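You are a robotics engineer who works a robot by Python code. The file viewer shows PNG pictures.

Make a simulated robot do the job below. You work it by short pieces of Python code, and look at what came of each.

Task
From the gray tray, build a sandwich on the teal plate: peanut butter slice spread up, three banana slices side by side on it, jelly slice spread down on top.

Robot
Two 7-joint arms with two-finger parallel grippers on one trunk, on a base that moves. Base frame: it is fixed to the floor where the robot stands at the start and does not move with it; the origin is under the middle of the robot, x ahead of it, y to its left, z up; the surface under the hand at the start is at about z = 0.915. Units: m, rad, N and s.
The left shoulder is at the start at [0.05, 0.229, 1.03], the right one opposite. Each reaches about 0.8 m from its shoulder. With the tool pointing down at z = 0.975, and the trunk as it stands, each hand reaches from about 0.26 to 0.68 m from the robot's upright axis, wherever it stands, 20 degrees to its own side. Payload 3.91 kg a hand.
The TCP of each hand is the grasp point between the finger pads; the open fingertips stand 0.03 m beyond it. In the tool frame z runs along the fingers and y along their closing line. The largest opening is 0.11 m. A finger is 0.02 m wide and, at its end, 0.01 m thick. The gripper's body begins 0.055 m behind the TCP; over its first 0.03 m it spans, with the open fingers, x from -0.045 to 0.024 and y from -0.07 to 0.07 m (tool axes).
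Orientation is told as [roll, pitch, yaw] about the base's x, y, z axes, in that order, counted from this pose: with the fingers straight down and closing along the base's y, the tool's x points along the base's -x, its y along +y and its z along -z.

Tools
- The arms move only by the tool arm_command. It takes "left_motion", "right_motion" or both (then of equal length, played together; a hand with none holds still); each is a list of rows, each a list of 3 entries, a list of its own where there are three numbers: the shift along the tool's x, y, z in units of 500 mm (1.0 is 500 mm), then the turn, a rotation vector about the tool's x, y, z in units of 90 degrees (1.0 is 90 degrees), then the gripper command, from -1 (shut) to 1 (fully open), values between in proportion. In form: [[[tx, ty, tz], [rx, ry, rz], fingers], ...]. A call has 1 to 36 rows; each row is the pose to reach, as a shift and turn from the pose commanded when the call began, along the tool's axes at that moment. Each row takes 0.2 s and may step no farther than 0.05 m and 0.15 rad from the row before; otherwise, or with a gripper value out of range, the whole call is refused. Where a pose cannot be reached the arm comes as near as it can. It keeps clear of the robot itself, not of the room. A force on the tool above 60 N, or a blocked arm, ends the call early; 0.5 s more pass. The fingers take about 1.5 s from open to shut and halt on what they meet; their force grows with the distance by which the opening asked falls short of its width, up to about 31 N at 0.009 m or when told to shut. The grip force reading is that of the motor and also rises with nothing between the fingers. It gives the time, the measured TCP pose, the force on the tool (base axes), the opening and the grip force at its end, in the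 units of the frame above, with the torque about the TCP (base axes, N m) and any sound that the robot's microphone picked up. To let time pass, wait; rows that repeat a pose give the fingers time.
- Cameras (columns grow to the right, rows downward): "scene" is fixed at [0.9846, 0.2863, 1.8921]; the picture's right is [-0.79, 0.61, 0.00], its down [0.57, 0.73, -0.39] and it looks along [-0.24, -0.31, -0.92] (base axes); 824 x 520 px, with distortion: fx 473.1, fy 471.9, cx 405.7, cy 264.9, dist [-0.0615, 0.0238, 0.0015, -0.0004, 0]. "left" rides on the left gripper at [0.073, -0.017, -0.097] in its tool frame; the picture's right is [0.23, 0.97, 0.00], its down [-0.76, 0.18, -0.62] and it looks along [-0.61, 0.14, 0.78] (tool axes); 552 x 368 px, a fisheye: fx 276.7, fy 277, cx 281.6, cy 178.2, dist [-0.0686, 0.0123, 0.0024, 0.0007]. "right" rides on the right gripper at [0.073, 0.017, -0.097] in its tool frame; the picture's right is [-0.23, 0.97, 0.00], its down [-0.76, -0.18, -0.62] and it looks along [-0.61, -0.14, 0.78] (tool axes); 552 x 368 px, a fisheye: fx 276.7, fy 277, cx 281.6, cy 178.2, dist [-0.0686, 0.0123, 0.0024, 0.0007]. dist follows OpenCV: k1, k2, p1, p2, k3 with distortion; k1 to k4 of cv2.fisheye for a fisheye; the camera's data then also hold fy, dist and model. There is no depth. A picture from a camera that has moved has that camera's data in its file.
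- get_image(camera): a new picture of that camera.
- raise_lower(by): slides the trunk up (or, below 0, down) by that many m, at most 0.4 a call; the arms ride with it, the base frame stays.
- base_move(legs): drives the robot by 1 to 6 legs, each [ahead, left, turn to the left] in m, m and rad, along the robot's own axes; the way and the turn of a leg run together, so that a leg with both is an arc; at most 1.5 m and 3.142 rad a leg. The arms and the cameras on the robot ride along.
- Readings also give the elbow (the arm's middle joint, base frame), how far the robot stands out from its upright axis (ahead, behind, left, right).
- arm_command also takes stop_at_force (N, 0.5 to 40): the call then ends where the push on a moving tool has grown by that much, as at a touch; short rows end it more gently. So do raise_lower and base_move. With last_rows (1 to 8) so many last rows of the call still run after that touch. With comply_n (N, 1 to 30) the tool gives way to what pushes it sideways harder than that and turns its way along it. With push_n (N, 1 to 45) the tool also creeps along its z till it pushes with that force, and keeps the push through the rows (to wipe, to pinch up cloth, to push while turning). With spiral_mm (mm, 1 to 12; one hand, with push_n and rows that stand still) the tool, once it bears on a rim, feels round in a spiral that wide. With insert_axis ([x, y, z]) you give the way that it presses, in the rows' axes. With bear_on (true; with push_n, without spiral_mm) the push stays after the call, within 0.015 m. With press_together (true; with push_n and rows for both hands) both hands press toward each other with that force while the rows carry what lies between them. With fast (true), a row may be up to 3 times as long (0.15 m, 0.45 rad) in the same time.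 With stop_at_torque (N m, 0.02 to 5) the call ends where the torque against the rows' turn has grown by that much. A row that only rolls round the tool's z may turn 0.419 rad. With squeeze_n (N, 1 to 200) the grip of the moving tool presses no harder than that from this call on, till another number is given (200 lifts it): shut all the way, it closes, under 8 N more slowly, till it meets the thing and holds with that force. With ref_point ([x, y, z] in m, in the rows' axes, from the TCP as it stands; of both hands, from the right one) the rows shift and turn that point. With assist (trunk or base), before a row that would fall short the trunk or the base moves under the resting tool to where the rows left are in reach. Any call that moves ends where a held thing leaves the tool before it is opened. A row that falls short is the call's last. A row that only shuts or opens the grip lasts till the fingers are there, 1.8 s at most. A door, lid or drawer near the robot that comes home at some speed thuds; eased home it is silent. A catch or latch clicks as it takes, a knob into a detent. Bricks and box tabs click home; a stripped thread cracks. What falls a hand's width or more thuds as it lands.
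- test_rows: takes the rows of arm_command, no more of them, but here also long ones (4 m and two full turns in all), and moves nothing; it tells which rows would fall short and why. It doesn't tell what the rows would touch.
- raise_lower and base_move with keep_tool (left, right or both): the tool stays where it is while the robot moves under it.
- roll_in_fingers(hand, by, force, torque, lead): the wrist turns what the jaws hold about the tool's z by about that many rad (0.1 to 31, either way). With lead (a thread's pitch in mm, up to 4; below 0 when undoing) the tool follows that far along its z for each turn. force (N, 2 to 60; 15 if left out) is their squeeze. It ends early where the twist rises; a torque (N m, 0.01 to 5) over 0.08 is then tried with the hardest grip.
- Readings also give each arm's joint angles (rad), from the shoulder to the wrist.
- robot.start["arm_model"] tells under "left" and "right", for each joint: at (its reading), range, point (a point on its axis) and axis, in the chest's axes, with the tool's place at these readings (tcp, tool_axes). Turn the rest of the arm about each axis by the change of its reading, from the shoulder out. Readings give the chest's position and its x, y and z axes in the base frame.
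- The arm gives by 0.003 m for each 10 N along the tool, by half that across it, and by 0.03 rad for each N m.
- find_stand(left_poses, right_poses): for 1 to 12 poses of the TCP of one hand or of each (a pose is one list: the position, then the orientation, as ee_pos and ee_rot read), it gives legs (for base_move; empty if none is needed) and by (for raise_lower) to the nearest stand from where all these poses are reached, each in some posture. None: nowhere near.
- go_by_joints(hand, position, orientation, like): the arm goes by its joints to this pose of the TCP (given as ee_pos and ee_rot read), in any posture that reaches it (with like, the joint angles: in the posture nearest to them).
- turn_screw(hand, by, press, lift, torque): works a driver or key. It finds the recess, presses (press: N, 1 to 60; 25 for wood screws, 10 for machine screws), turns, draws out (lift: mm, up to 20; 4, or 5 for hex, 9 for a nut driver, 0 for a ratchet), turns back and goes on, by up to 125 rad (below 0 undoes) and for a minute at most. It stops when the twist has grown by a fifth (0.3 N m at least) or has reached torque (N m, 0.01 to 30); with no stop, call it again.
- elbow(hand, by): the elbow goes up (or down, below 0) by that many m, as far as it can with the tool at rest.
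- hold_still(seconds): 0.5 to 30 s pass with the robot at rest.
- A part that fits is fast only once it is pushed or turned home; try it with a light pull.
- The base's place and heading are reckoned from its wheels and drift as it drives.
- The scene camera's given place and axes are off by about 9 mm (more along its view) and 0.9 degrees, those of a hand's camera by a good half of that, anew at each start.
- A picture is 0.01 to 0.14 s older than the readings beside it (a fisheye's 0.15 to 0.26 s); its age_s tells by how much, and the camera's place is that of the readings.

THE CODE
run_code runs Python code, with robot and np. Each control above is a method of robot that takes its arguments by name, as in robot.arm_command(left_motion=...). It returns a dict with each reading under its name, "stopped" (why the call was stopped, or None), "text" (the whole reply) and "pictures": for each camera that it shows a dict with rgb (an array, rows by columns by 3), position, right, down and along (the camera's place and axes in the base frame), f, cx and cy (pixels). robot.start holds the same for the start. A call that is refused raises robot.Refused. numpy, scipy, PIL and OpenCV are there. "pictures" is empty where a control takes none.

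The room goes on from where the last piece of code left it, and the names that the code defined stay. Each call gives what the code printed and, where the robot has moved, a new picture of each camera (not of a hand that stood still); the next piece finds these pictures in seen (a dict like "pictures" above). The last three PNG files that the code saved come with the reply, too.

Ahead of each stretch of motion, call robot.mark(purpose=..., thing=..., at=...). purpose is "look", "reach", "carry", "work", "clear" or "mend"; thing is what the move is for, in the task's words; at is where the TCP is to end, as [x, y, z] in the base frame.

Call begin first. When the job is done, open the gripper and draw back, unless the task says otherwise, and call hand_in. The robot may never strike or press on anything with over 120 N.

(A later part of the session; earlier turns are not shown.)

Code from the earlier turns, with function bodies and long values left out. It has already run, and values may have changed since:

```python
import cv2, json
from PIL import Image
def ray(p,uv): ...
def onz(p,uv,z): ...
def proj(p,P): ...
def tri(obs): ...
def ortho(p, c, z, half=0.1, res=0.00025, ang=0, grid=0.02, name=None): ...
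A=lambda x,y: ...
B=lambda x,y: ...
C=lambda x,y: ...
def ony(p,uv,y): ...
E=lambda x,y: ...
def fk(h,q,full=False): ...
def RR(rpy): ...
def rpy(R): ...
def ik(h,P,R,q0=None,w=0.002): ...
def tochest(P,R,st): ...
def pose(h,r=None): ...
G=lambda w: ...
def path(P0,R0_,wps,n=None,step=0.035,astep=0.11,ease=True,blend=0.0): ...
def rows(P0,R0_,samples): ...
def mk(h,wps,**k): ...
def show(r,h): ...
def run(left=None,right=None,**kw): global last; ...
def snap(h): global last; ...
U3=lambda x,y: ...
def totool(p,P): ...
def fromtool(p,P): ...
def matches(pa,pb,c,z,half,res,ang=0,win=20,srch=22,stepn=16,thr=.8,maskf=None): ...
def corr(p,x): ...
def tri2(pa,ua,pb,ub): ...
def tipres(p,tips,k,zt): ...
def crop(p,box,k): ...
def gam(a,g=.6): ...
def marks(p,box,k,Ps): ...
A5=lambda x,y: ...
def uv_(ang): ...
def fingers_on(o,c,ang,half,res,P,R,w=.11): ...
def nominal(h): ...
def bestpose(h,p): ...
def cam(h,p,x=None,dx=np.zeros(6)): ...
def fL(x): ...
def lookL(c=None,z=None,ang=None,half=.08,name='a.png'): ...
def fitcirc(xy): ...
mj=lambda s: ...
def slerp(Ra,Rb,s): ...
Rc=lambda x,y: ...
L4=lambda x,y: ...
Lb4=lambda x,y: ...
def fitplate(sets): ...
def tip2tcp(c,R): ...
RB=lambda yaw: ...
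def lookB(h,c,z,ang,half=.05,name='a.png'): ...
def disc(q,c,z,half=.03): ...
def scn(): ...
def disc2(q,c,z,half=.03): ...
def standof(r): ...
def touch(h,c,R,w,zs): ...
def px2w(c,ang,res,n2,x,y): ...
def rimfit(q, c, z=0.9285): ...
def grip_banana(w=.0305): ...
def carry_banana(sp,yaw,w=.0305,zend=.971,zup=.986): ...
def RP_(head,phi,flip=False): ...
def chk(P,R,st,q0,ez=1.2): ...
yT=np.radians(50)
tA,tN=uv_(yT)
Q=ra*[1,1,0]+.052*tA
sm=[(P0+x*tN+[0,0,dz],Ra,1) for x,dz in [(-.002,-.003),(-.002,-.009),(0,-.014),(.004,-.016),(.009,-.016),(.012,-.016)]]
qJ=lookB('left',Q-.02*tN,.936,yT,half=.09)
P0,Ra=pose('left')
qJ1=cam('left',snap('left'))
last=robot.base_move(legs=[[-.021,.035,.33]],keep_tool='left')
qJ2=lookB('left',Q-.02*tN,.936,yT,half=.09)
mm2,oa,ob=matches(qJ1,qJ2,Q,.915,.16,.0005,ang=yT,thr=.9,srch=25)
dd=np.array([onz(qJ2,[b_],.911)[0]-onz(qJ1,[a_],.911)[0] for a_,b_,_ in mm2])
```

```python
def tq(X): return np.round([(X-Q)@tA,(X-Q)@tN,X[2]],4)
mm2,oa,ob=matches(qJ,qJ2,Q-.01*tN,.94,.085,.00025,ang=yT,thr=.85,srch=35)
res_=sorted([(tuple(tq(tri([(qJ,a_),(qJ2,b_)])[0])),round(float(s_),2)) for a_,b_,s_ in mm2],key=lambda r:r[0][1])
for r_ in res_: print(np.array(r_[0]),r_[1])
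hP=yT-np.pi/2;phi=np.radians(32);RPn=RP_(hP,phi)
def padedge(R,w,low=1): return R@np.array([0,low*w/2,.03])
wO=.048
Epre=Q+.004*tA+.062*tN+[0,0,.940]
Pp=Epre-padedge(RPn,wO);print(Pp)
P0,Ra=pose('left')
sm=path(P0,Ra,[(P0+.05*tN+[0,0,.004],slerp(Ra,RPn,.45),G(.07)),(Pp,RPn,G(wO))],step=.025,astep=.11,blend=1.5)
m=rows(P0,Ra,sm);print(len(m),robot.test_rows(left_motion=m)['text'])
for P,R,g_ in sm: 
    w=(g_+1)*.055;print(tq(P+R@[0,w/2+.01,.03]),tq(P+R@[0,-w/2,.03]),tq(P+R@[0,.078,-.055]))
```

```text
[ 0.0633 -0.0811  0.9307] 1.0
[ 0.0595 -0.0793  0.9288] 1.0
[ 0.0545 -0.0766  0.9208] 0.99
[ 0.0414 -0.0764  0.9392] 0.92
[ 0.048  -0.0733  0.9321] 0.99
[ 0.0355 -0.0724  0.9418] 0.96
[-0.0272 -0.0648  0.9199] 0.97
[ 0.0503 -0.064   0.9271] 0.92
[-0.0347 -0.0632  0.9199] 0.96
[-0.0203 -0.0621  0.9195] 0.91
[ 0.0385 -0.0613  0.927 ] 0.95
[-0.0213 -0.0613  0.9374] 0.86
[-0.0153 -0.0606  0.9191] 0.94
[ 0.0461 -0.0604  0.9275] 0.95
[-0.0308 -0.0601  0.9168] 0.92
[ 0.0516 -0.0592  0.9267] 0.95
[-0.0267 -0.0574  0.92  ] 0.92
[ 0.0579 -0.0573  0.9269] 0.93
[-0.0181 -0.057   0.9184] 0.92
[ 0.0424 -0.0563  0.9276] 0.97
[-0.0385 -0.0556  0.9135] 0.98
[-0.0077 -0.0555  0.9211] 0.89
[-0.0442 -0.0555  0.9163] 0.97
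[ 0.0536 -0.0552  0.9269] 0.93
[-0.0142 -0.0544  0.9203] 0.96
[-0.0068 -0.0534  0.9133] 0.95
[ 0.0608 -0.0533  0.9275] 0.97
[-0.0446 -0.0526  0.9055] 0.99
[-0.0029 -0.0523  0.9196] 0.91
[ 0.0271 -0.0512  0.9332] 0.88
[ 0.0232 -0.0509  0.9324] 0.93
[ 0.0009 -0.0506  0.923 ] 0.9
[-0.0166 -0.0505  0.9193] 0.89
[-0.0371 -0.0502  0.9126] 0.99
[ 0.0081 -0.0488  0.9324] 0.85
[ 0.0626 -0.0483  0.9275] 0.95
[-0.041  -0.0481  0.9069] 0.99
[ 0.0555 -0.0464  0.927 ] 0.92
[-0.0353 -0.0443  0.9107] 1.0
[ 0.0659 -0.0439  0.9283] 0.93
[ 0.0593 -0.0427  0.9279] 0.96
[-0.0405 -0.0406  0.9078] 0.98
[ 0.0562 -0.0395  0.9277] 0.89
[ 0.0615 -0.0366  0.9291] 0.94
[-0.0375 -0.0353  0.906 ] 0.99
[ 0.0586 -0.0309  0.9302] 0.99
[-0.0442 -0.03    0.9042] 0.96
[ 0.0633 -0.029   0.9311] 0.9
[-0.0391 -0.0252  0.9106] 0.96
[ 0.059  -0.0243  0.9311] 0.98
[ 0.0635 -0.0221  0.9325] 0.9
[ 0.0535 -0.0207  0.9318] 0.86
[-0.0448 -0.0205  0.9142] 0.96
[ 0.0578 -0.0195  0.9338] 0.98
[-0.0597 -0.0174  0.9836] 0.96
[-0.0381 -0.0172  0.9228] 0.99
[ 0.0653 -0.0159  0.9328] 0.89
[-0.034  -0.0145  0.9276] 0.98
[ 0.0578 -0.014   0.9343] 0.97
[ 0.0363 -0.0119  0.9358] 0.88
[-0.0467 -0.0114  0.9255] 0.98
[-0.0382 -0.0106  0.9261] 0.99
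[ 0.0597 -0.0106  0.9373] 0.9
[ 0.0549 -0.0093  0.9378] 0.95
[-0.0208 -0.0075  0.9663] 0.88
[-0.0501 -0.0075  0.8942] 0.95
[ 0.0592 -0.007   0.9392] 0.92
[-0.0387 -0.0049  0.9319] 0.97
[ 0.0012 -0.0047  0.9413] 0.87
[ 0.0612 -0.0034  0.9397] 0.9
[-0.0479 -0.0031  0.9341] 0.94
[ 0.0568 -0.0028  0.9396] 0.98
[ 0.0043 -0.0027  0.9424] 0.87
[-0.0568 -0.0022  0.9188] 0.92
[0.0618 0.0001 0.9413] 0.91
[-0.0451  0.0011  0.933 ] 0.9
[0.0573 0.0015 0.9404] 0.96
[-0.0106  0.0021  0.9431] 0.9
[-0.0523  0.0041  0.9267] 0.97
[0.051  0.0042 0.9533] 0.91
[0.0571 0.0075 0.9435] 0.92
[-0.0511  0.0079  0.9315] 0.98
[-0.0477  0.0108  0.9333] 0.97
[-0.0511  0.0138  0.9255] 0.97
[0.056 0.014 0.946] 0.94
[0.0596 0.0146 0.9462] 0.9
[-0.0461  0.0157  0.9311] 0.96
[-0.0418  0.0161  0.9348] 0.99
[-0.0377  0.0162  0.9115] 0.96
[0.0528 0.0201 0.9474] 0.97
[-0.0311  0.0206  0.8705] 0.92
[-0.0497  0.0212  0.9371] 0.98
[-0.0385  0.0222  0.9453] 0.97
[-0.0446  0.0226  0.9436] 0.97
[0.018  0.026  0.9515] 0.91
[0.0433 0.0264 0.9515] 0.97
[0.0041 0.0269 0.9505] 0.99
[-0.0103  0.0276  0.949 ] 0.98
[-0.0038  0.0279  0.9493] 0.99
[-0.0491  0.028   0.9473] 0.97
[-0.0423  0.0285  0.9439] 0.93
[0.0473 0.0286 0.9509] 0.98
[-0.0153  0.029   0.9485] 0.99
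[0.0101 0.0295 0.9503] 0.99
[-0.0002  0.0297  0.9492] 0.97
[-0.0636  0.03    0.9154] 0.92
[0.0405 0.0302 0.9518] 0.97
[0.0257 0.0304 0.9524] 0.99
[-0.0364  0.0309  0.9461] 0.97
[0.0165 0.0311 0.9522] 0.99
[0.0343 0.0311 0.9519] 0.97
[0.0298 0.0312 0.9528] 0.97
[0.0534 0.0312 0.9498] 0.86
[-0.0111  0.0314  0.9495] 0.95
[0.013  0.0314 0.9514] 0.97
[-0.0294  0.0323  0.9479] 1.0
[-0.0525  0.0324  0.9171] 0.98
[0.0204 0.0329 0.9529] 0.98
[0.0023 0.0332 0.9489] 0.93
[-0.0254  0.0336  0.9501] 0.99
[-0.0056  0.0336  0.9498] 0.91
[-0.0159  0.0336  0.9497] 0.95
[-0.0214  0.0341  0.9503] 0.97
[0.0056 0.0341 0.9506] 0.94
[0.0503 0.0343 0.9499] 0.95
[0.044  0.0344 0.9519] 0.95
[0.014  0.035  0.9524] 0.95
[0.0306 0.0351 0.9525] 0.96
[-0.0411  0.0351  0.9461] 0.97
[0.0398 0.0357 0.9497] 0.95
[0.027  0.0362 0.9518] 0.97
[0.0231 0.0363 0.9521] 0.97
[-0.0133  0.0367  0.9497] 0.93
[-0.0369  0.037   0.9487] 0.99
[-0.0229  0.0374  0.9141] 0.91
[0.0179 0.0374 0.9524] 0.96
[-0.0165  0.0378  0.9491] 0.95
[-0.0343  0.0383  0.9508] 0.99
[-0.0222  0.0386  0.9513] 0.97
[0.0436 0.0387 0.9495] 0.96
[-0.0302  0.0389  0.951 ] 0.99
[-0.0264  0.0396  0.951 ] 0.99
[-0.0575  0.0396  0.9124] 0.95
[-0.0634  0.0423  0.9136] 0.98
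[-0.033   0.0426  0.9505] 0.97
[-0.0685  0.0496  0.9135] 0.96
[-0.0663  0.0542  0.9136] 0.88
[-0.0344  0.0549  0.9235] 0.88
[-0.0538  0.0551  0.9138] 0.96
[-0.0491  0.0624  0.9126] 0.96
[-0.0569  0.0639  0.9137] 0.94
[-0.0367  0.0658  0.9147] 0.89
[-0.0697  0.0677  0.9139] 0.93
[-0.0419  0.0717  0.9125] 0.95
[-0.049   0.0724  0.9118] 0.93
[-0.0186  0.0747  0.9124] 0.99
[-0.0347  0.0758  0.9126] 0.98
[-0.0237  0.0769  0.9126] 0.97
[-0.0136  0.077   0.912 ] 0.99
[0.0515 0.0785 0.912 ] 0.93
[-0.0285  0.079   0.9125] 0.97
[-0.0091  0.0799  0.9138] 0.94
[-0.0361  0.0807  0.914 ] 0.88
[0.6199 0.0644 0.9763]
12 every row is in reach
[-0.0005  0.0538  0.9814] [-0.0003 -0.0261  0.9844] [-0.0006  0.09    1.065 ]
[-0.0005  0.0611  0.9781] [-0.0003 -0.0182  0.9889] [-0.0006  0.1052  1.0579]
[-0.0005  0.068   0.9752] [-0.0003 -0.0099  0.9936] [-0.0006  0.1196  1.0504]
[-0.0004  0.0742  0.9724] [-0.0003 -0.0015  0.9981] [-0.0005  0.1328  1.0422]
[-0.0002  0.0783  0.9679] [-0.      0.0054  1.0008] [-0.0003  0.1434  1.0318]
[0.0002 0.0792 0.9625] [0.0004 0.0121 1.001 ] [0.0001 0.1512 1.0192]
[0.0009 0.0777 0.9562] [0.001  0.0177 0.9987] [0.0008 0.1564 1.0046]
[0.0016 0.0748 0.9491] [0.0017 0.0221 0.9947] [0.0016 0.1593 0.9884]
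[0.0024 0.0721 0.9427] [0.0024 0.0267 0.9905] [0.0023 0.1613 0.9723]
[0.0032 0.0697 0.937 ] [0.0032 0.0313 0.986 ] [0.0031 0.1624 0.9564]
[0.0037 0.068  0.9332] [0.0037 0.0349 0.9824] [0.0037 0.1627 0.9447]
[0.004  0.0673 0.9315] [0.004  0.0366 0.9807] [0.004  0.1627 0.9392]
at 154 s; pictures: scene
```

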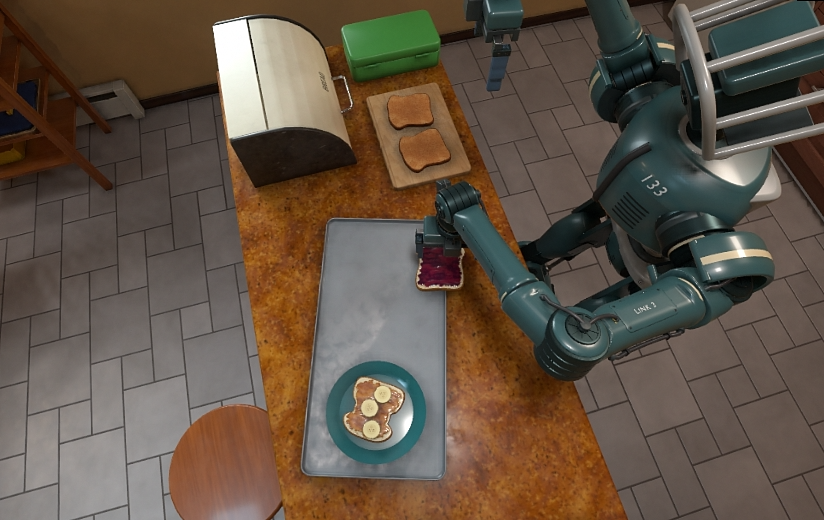

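```python
robot.mark(purpose='reach',thing='jelly slice',at=[float(x) for x in Pp])
run(left=m)
qK=cam('left',snap('left'))
Image.fromarray(gam(crop(qK,(130,20,430,260),5),.75)).save('a.png')
def side(q,a=0.,cN=.035,cz=.95,half=.06,res=.00015,name='b.png'):
    n=int(2*half/res);ii,jj=np.meshgrid(np.arange(n),np.arange(n),indexing='ij')
    P=Q+a*tA+(cN+half-jj*res)[...,None]*tN+(cz+half-ii*res)[...,None]*np.array([0,0,1.])
    uv=proj(q,P.reshape(-1,3)).reshape(n,n,2).astype(np.float32)
    o=gam(cv2.remap(np.ascontiguousarray(q['rgb']),uv[...,0],uv[...,1],cv2.INTER_CUBIC),.75).copy()
    for k in range(-6,7):
        x=int((half-k*.01)/res);cv2.line(o,(x,0),(x,n),(200,200,200) if k else (255,0,0),1);cv2.line(o,(0,x),(n,x),(200,200,200) if k else (255,0,0),1)
    Image.fromarray(o).save(name)
side(qK,a=.004)
print(tq(qK['tcp']+padedge(qK['Rt'],last['left_width'])),tq(qK['position']))
```

```text
t 156.2 left pos [0.6201, 0.0631, 0.9787] rot [-1.015, 0.004, 0.872] F [0.4, -0.2, 0.5] w 0.048 grip 0.1 elbow [0.7193, 0.2985, 1.2329] q [1.768, 0.332, -2.208, 2.423, -2.789, 1.606, 0.646] chest [0.2588, 0.2179, 1.1842] stopped None
["left joints allow a turn about the tool's z of: [4.363, -2.443]", 'stops so far: 1']
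[0.0029 0.061  0.9421] [-0.0641  0.141   1.0363]
at 156 s; pictures: scene, left, a.png, b.png
```

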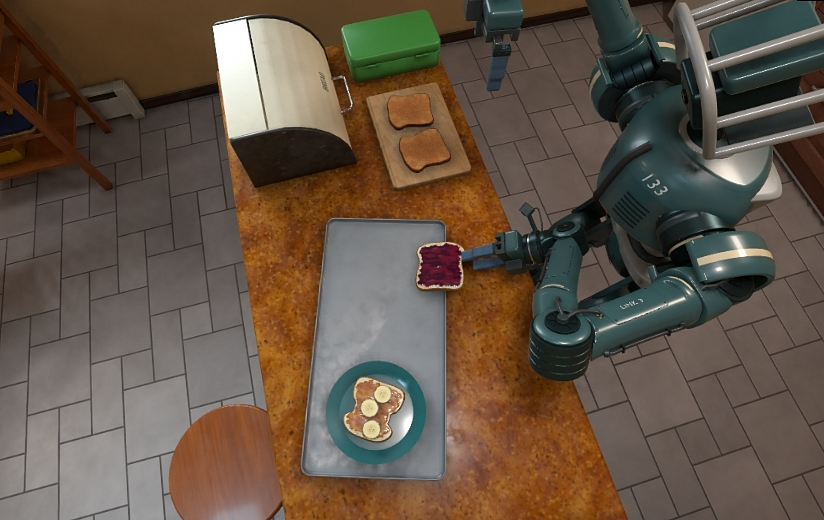

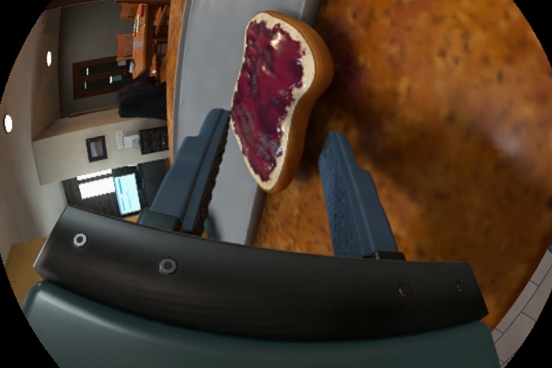

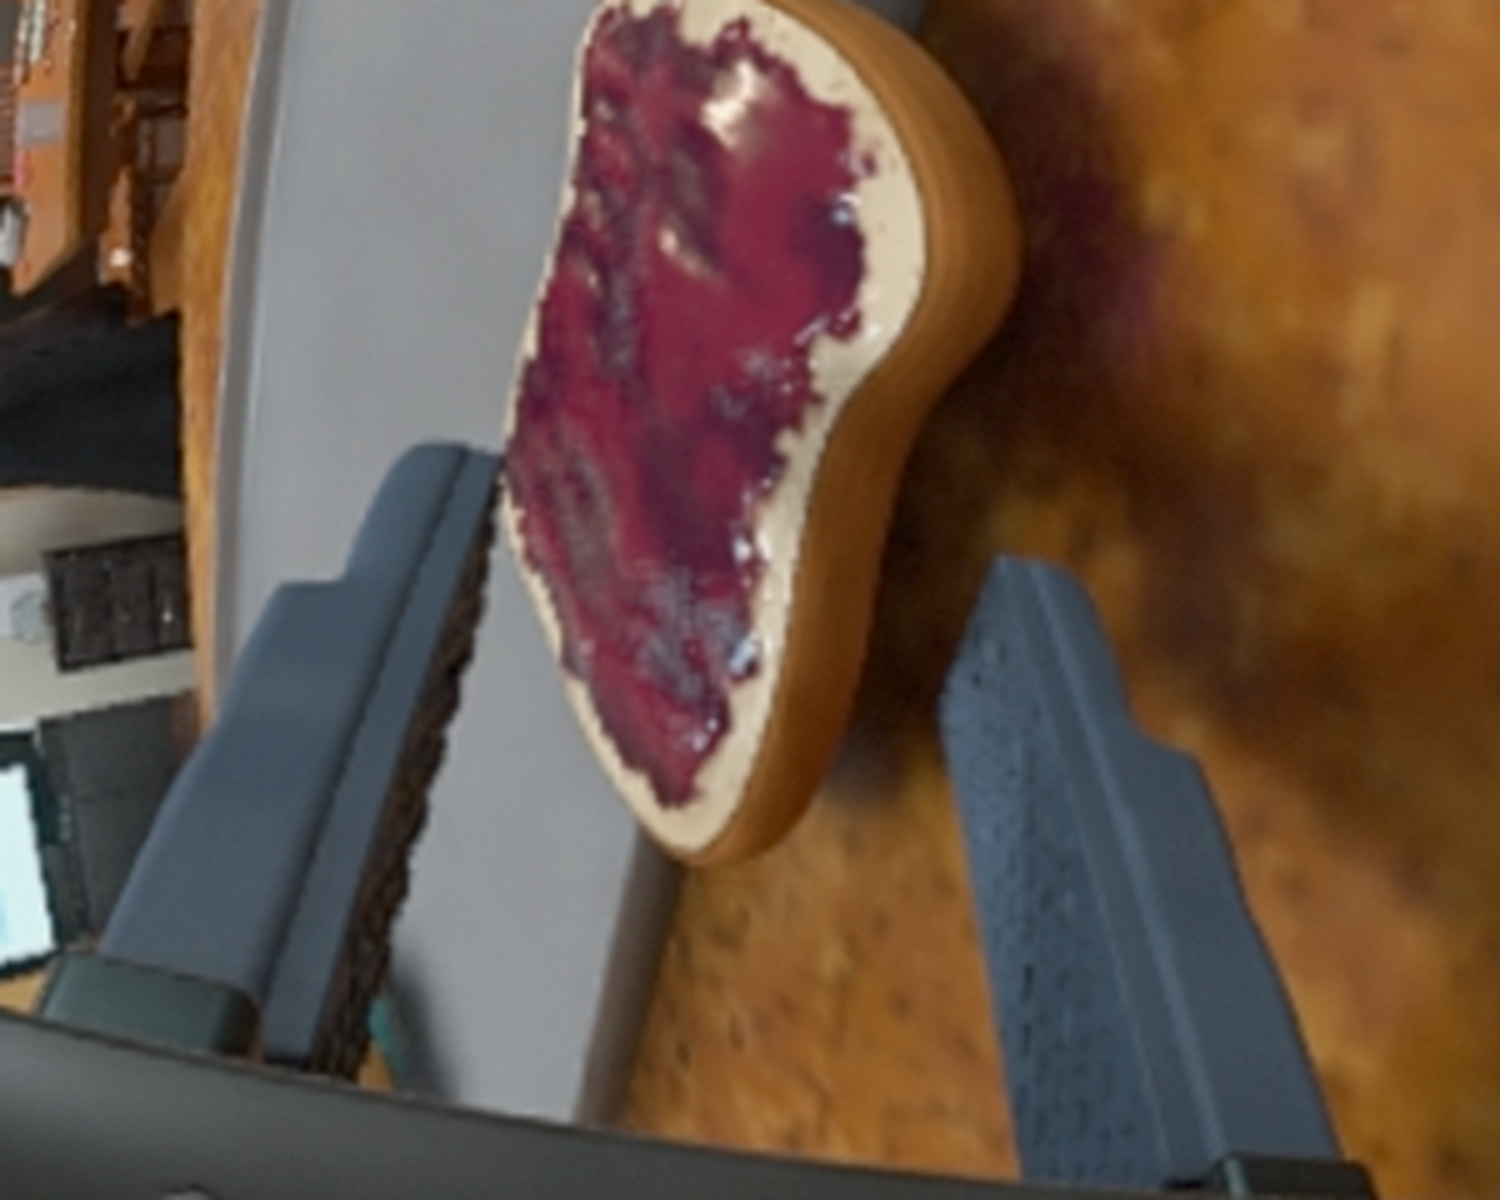

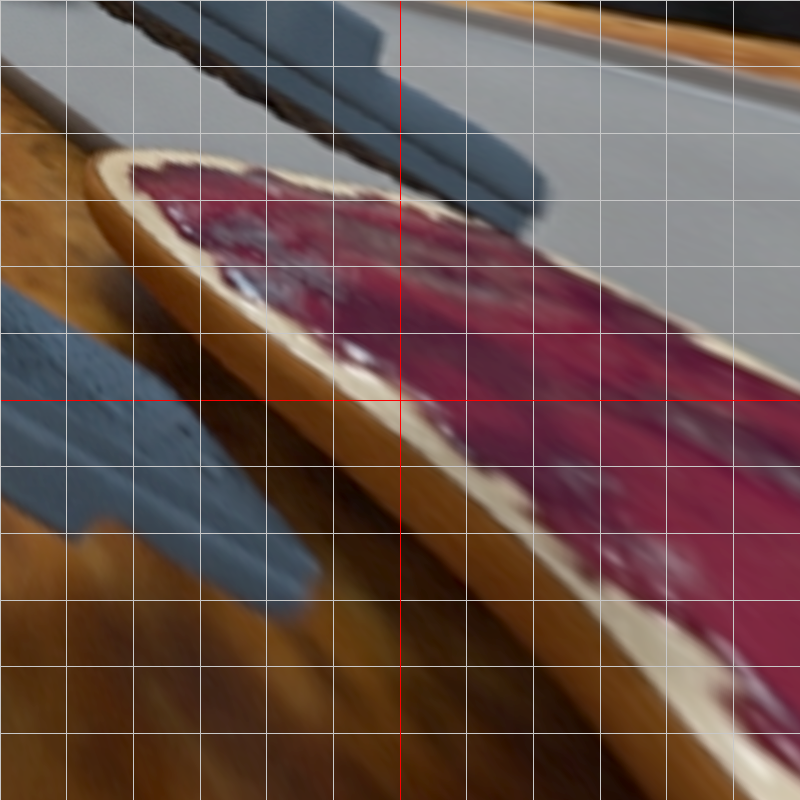

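```python
P0,Ra=pose('left')
pts_=[(.055,.937),(.048,.931),(.041,.928),(.034,.9268),(.027,.9262),(.021,.926),(.016,.926)]
sm=[(Q+.006*tA+n_*tN+[0,0,z]-padedge(RPn,wO),RPn,G(wO)) for n_,z in pts_]
robot.mark(purpose='reach',thing='jelly slice',at=[float(x) for x in sm[-1][0]])
run(left=rows(P0,Ra,sm),stop_at_force=3)
qK=cam('left',snap('left'))
Image.fromarray(gam(crop(qK,(130,20,430,260),5),.75)).save('a.png');side(qK,a=.006)
print(tq(qK['tcp']+padedge(qK['Rt'],last['left_width'])))
```

```text
t 158.7 left pos [0.6564, 0.0378, 0.9604] rot [-1.012, -0.008, 0.873] F [-1.0, 0.2, 0.2] w 0.0481 grip 0.0 elbow [0.7205, 0.3039, 1.2299] q [1.778, 0.346, -2.239, 2.274, -2.803, 1.445, 0.6] chest [0.2603, 0.2179, 1.1799] stopped None
["left joints allow a turn about the tool's z of: [4.014, -2.443]", 'stops so far: 1']
[0.0076 0.0165 0.9243]
at 159 s; pictures: scene, left, a.png, b.png
```

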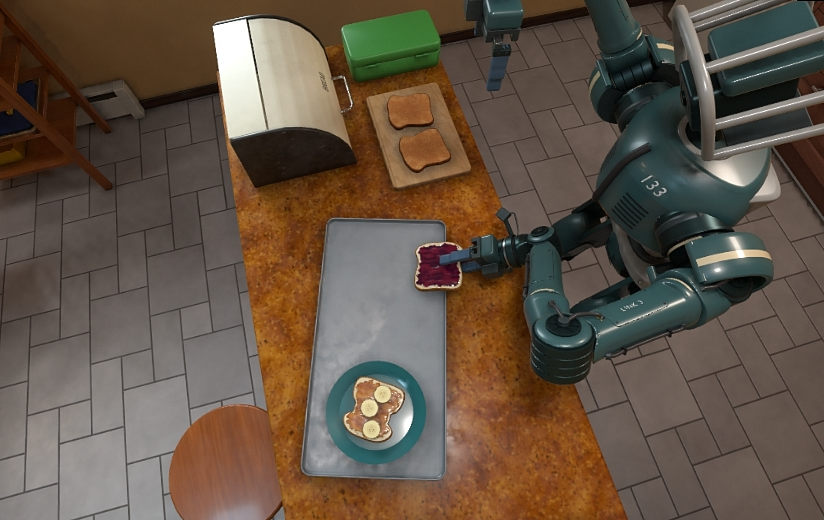

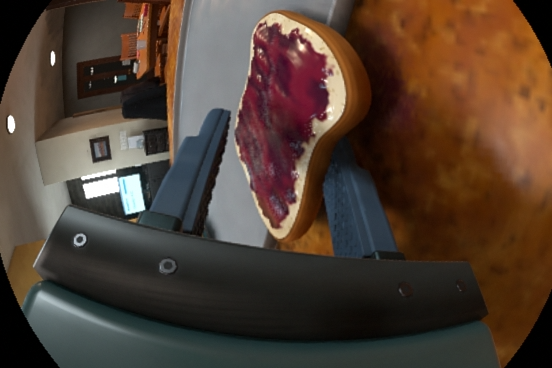

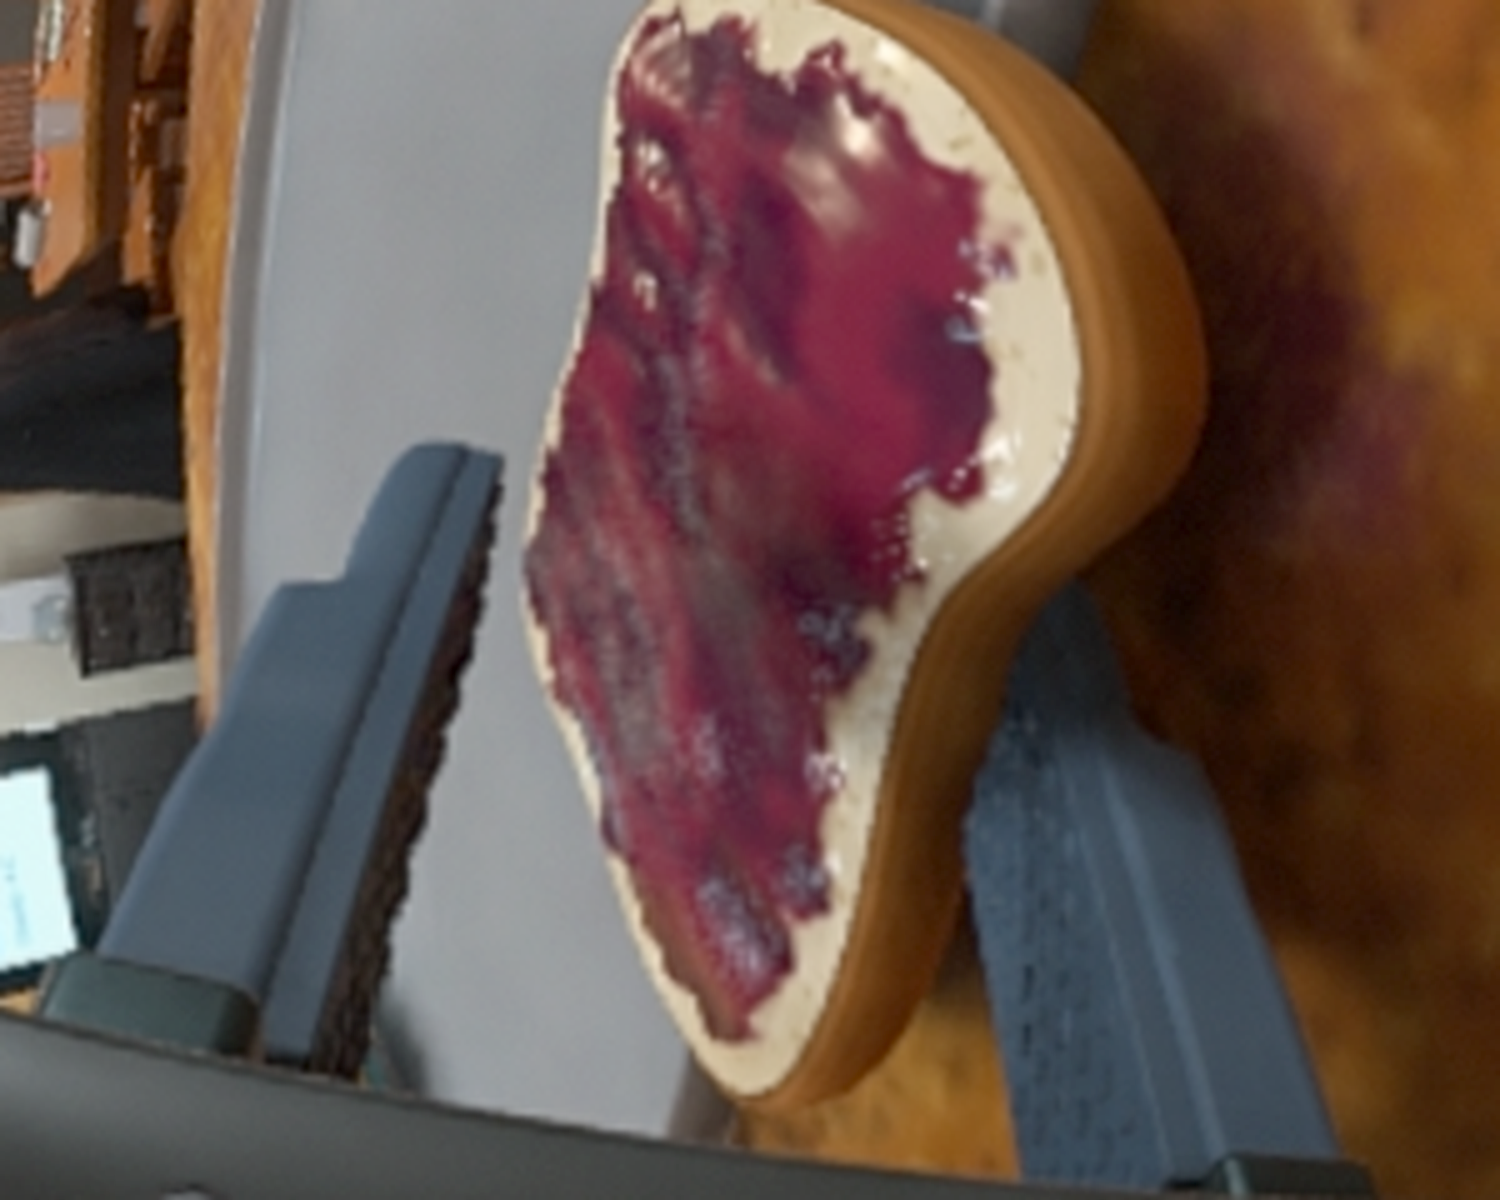

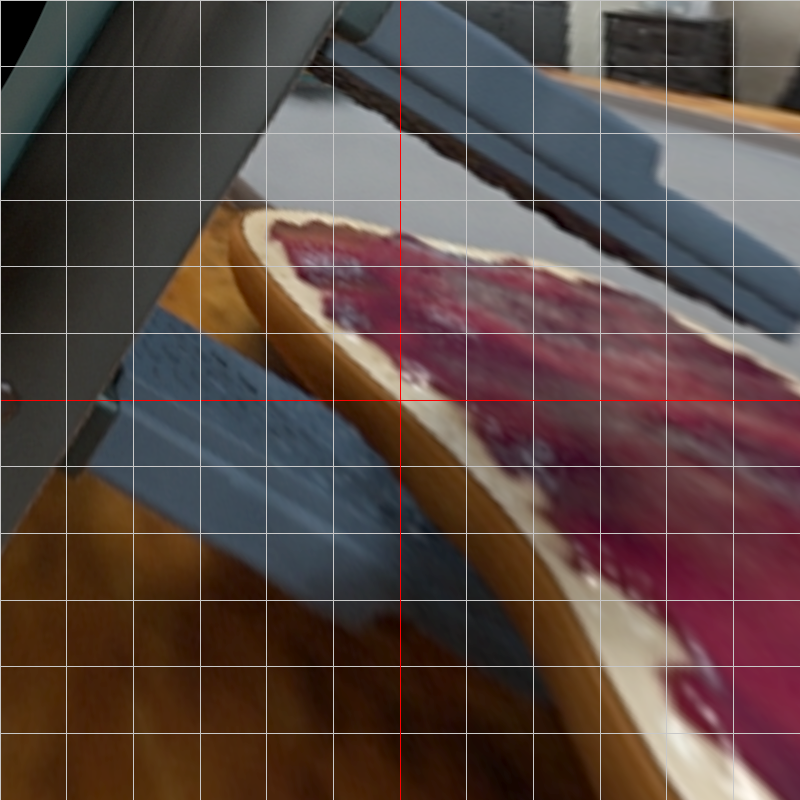

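```python
P0,Ra=pose('left')
run(left=rows(P0,Ra,[(P0+[0,0,.001],Ra,G(w)) for w in(.034,.021,.012,.008)]),squeeze_n=8)
qK=cam('left',snap('left'))
Image.fromarray(gam(crop(qK,(130,0,430,260),5),.75)).save('a.png')
Image.fromarray(gam(crop(scn(),(400,225,500,305),10),.8)).save('b.png')
```

```text
t 162.5 left pos [0.6568, 0.0367, 0.9614] rot [-1.011, -0.008, 0.873] F [1.5, -0.6, 0.6] w 0.0088 grip 0.3 elbow [0.721, 0.3048, 1.2318] q [1.78, 0.347, -2.236, 2.274, -2.8, 1.445, 0.597] chest [0.2603, 0.218, 1.1799] stopped None
["left joints allow a turn about the tool's z of: [4.014, -2.618]", 'stops so far: 1']
at 162 s; pictures: scene, left, a.png, b.png
```

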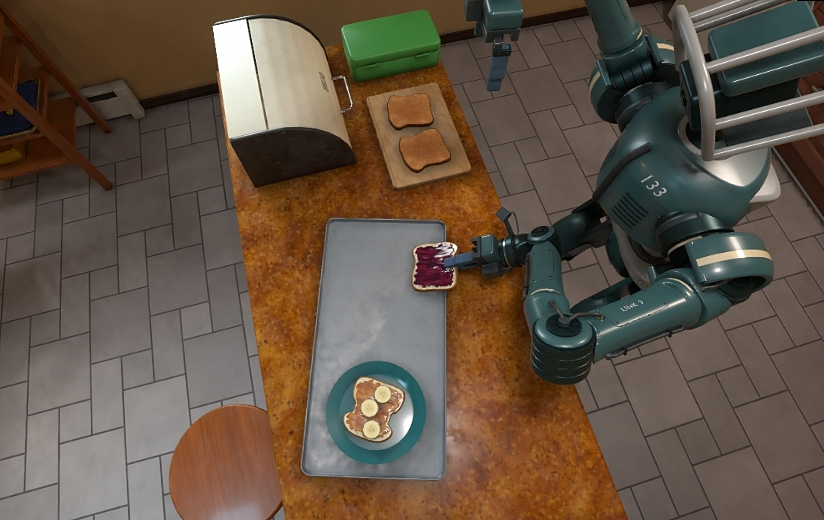

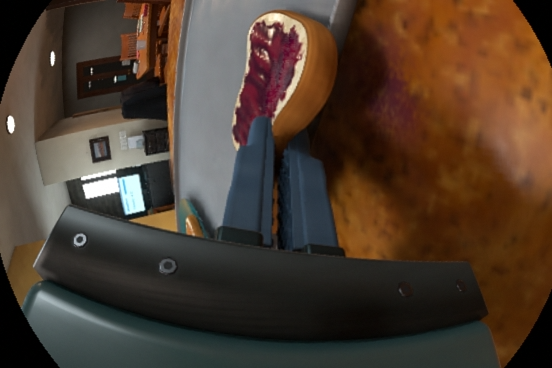

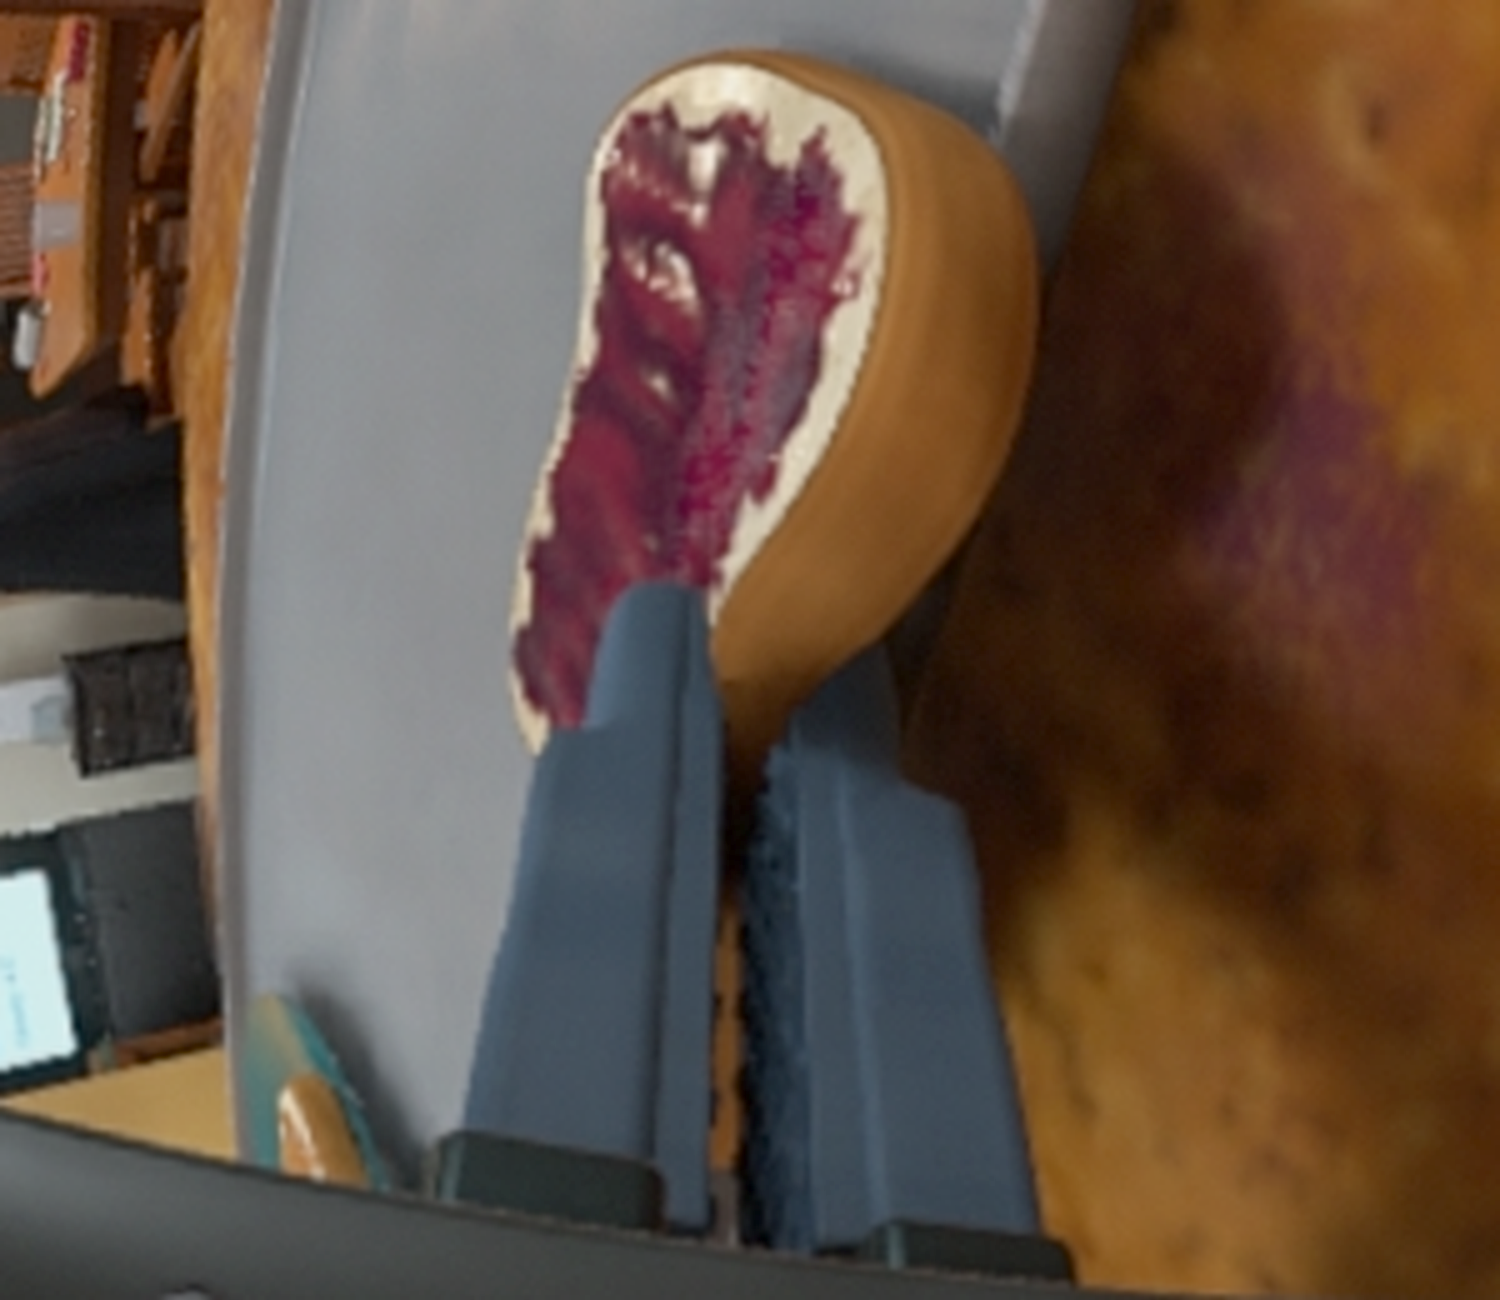

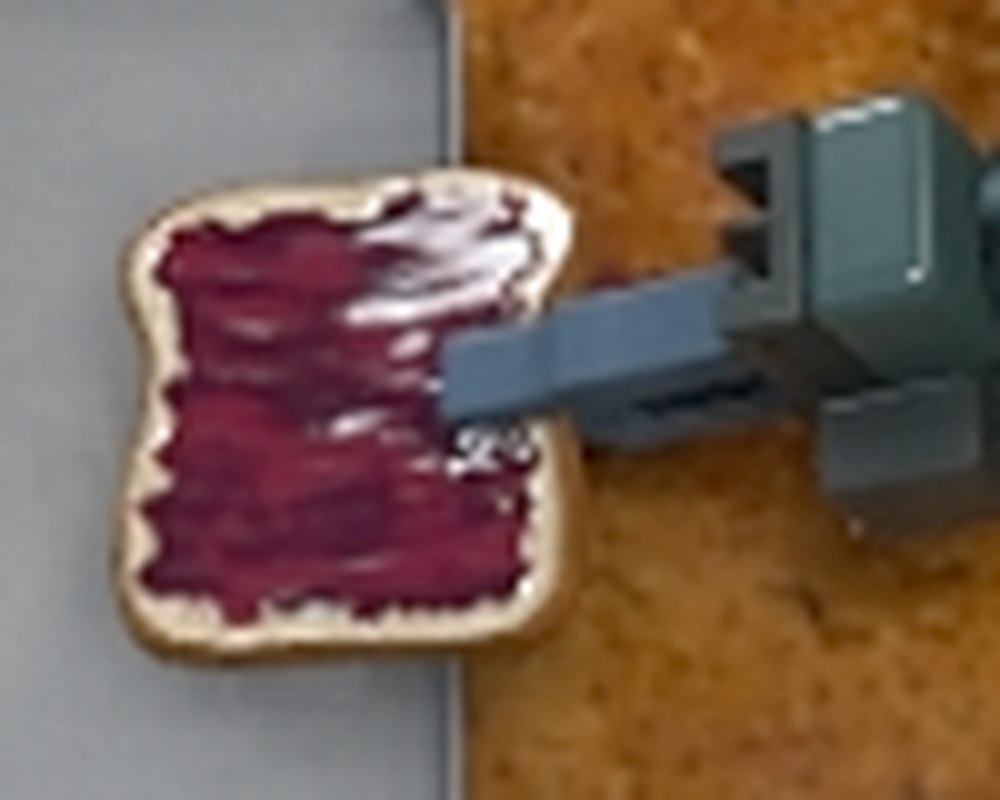

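```python
P0,Ra=pose('left');wJ=.0047
run(left=rows(P0,Ra,[(P0,Ra,G(wJ))]*2),squeeze_n=8)
qK=cam('left',snap('left'))
Image.fromarray(gam(crop(qK,(130,0,430,260),5),.75)).save('a.png')
```

```text
t 163.2 left pos [0.6568, 0.0367, 0.9613] rot [-1.011, -0.008, 0.873] F [-0.2, -0.8, -0.3] w 0.0058 grip 3.5 elbow [0.721, 0.3048, 1.2318] q [1.78, 0.347, -2.236, 2.274, -2.8, 1.445, 0.597] chest [0.2603, 0.218, 1.1799] stopped None
["left joints allow a turn about the tool's z of: [4.014, -2.618]", 'stops so far: 1']
at 163 s; pictures: scene, left, a.png
```

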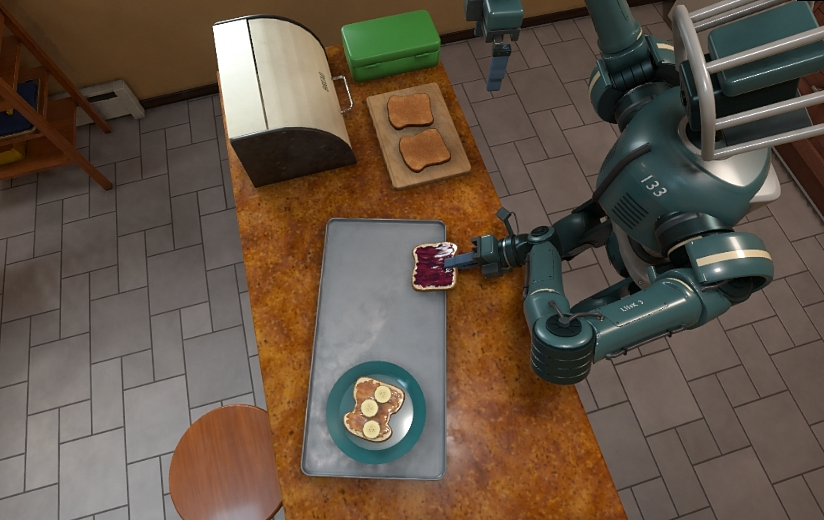

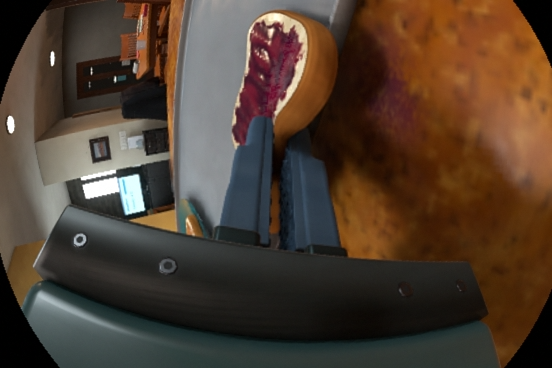

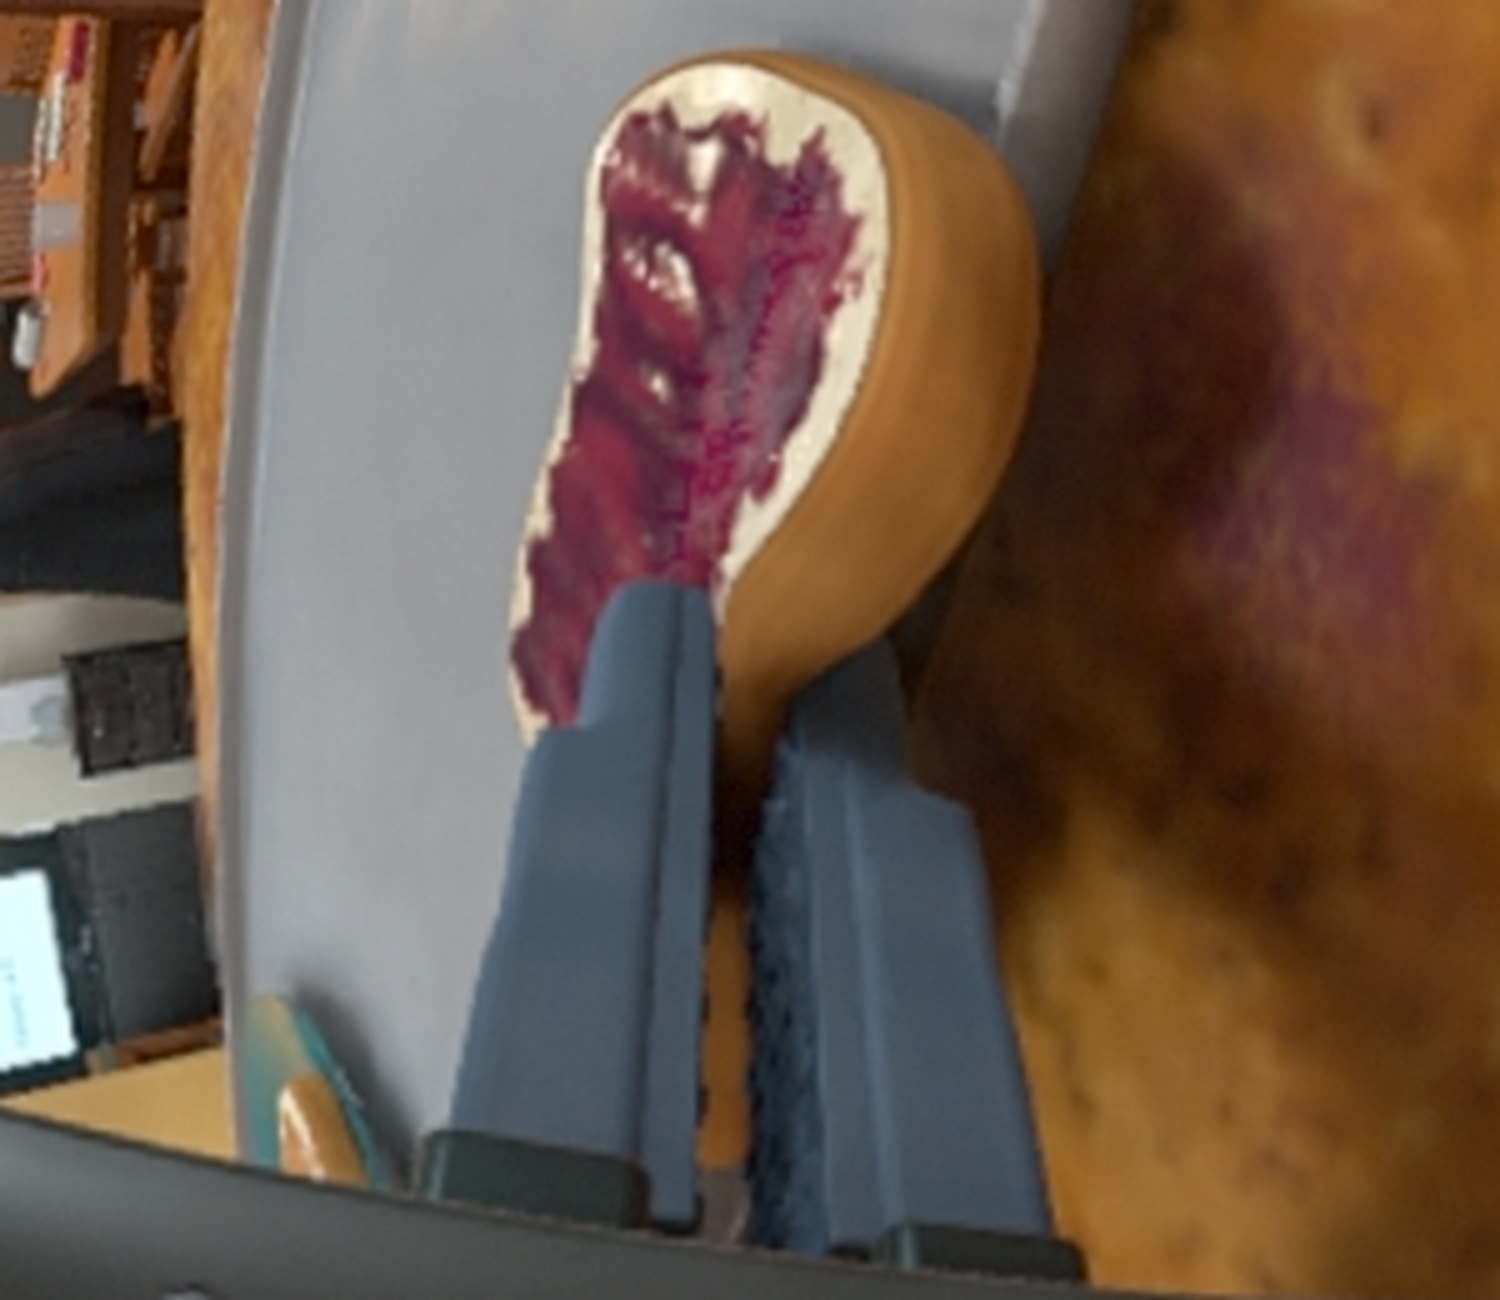

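```python
P0,Ra=pose('left');c0=P0+.03*Ra[:,2];print(tq(c0))
sm=[]
for n_,z,ph in [(.003,.951,35),(-.002,.965,42),(-.010,.981,50),(-.021,.996,58),(-.033,1.008,66),(-.043,1.017,74),(-.050,1.023,81),(-.053,1.026,85)]:
    R=RP_(hP,np.radians(ph));sm.append((tip2tcp(Q+.007*tA+n_*tN+[0,0,z],R),R,G(wJ)))
m=rows(P0,Ra,sm);t=robot.test_rows(left_motion=m)['text'];print(t)
robot.mark(purpose='carry',thing='jelly slice',at=[float(x) for x in sm[-1][0]])
if 'every' in t: run(left=m)
qK=cam('left',snap('left'))
Image.fromarray(gam(crop(qK,(130,0,430,260),5),.75)).save('a.png')
pr=robot.get_image(camera='right')['pictures']['right']
Image.fromarray(gam(crop(pr,(330,10,450,120),9),.8)).save('b.png')
```

```text
[0.0066 0.0032 0.9454]
every row is in reach
t 165.3 left pos [0.7184, -0.015, 1.0568] rot [-0.089, 0.007, 0.871] F [1.1, 0.0, -0.3] w 0.0054 grip 2.8 elbow [0.7027, 0.2959, 1.2865] q [1.946, 0.302, -1.906, 1.456, -1.253, 1.351, -0.63] chest [0.2594, 0.2181, 1.1818] stopped None
["left joints allow a turn about the tool's z of: [2.269, -3.84]", 'stops so far: 1']
at 166 s; pictures: scene, left, a.png, b.png
```

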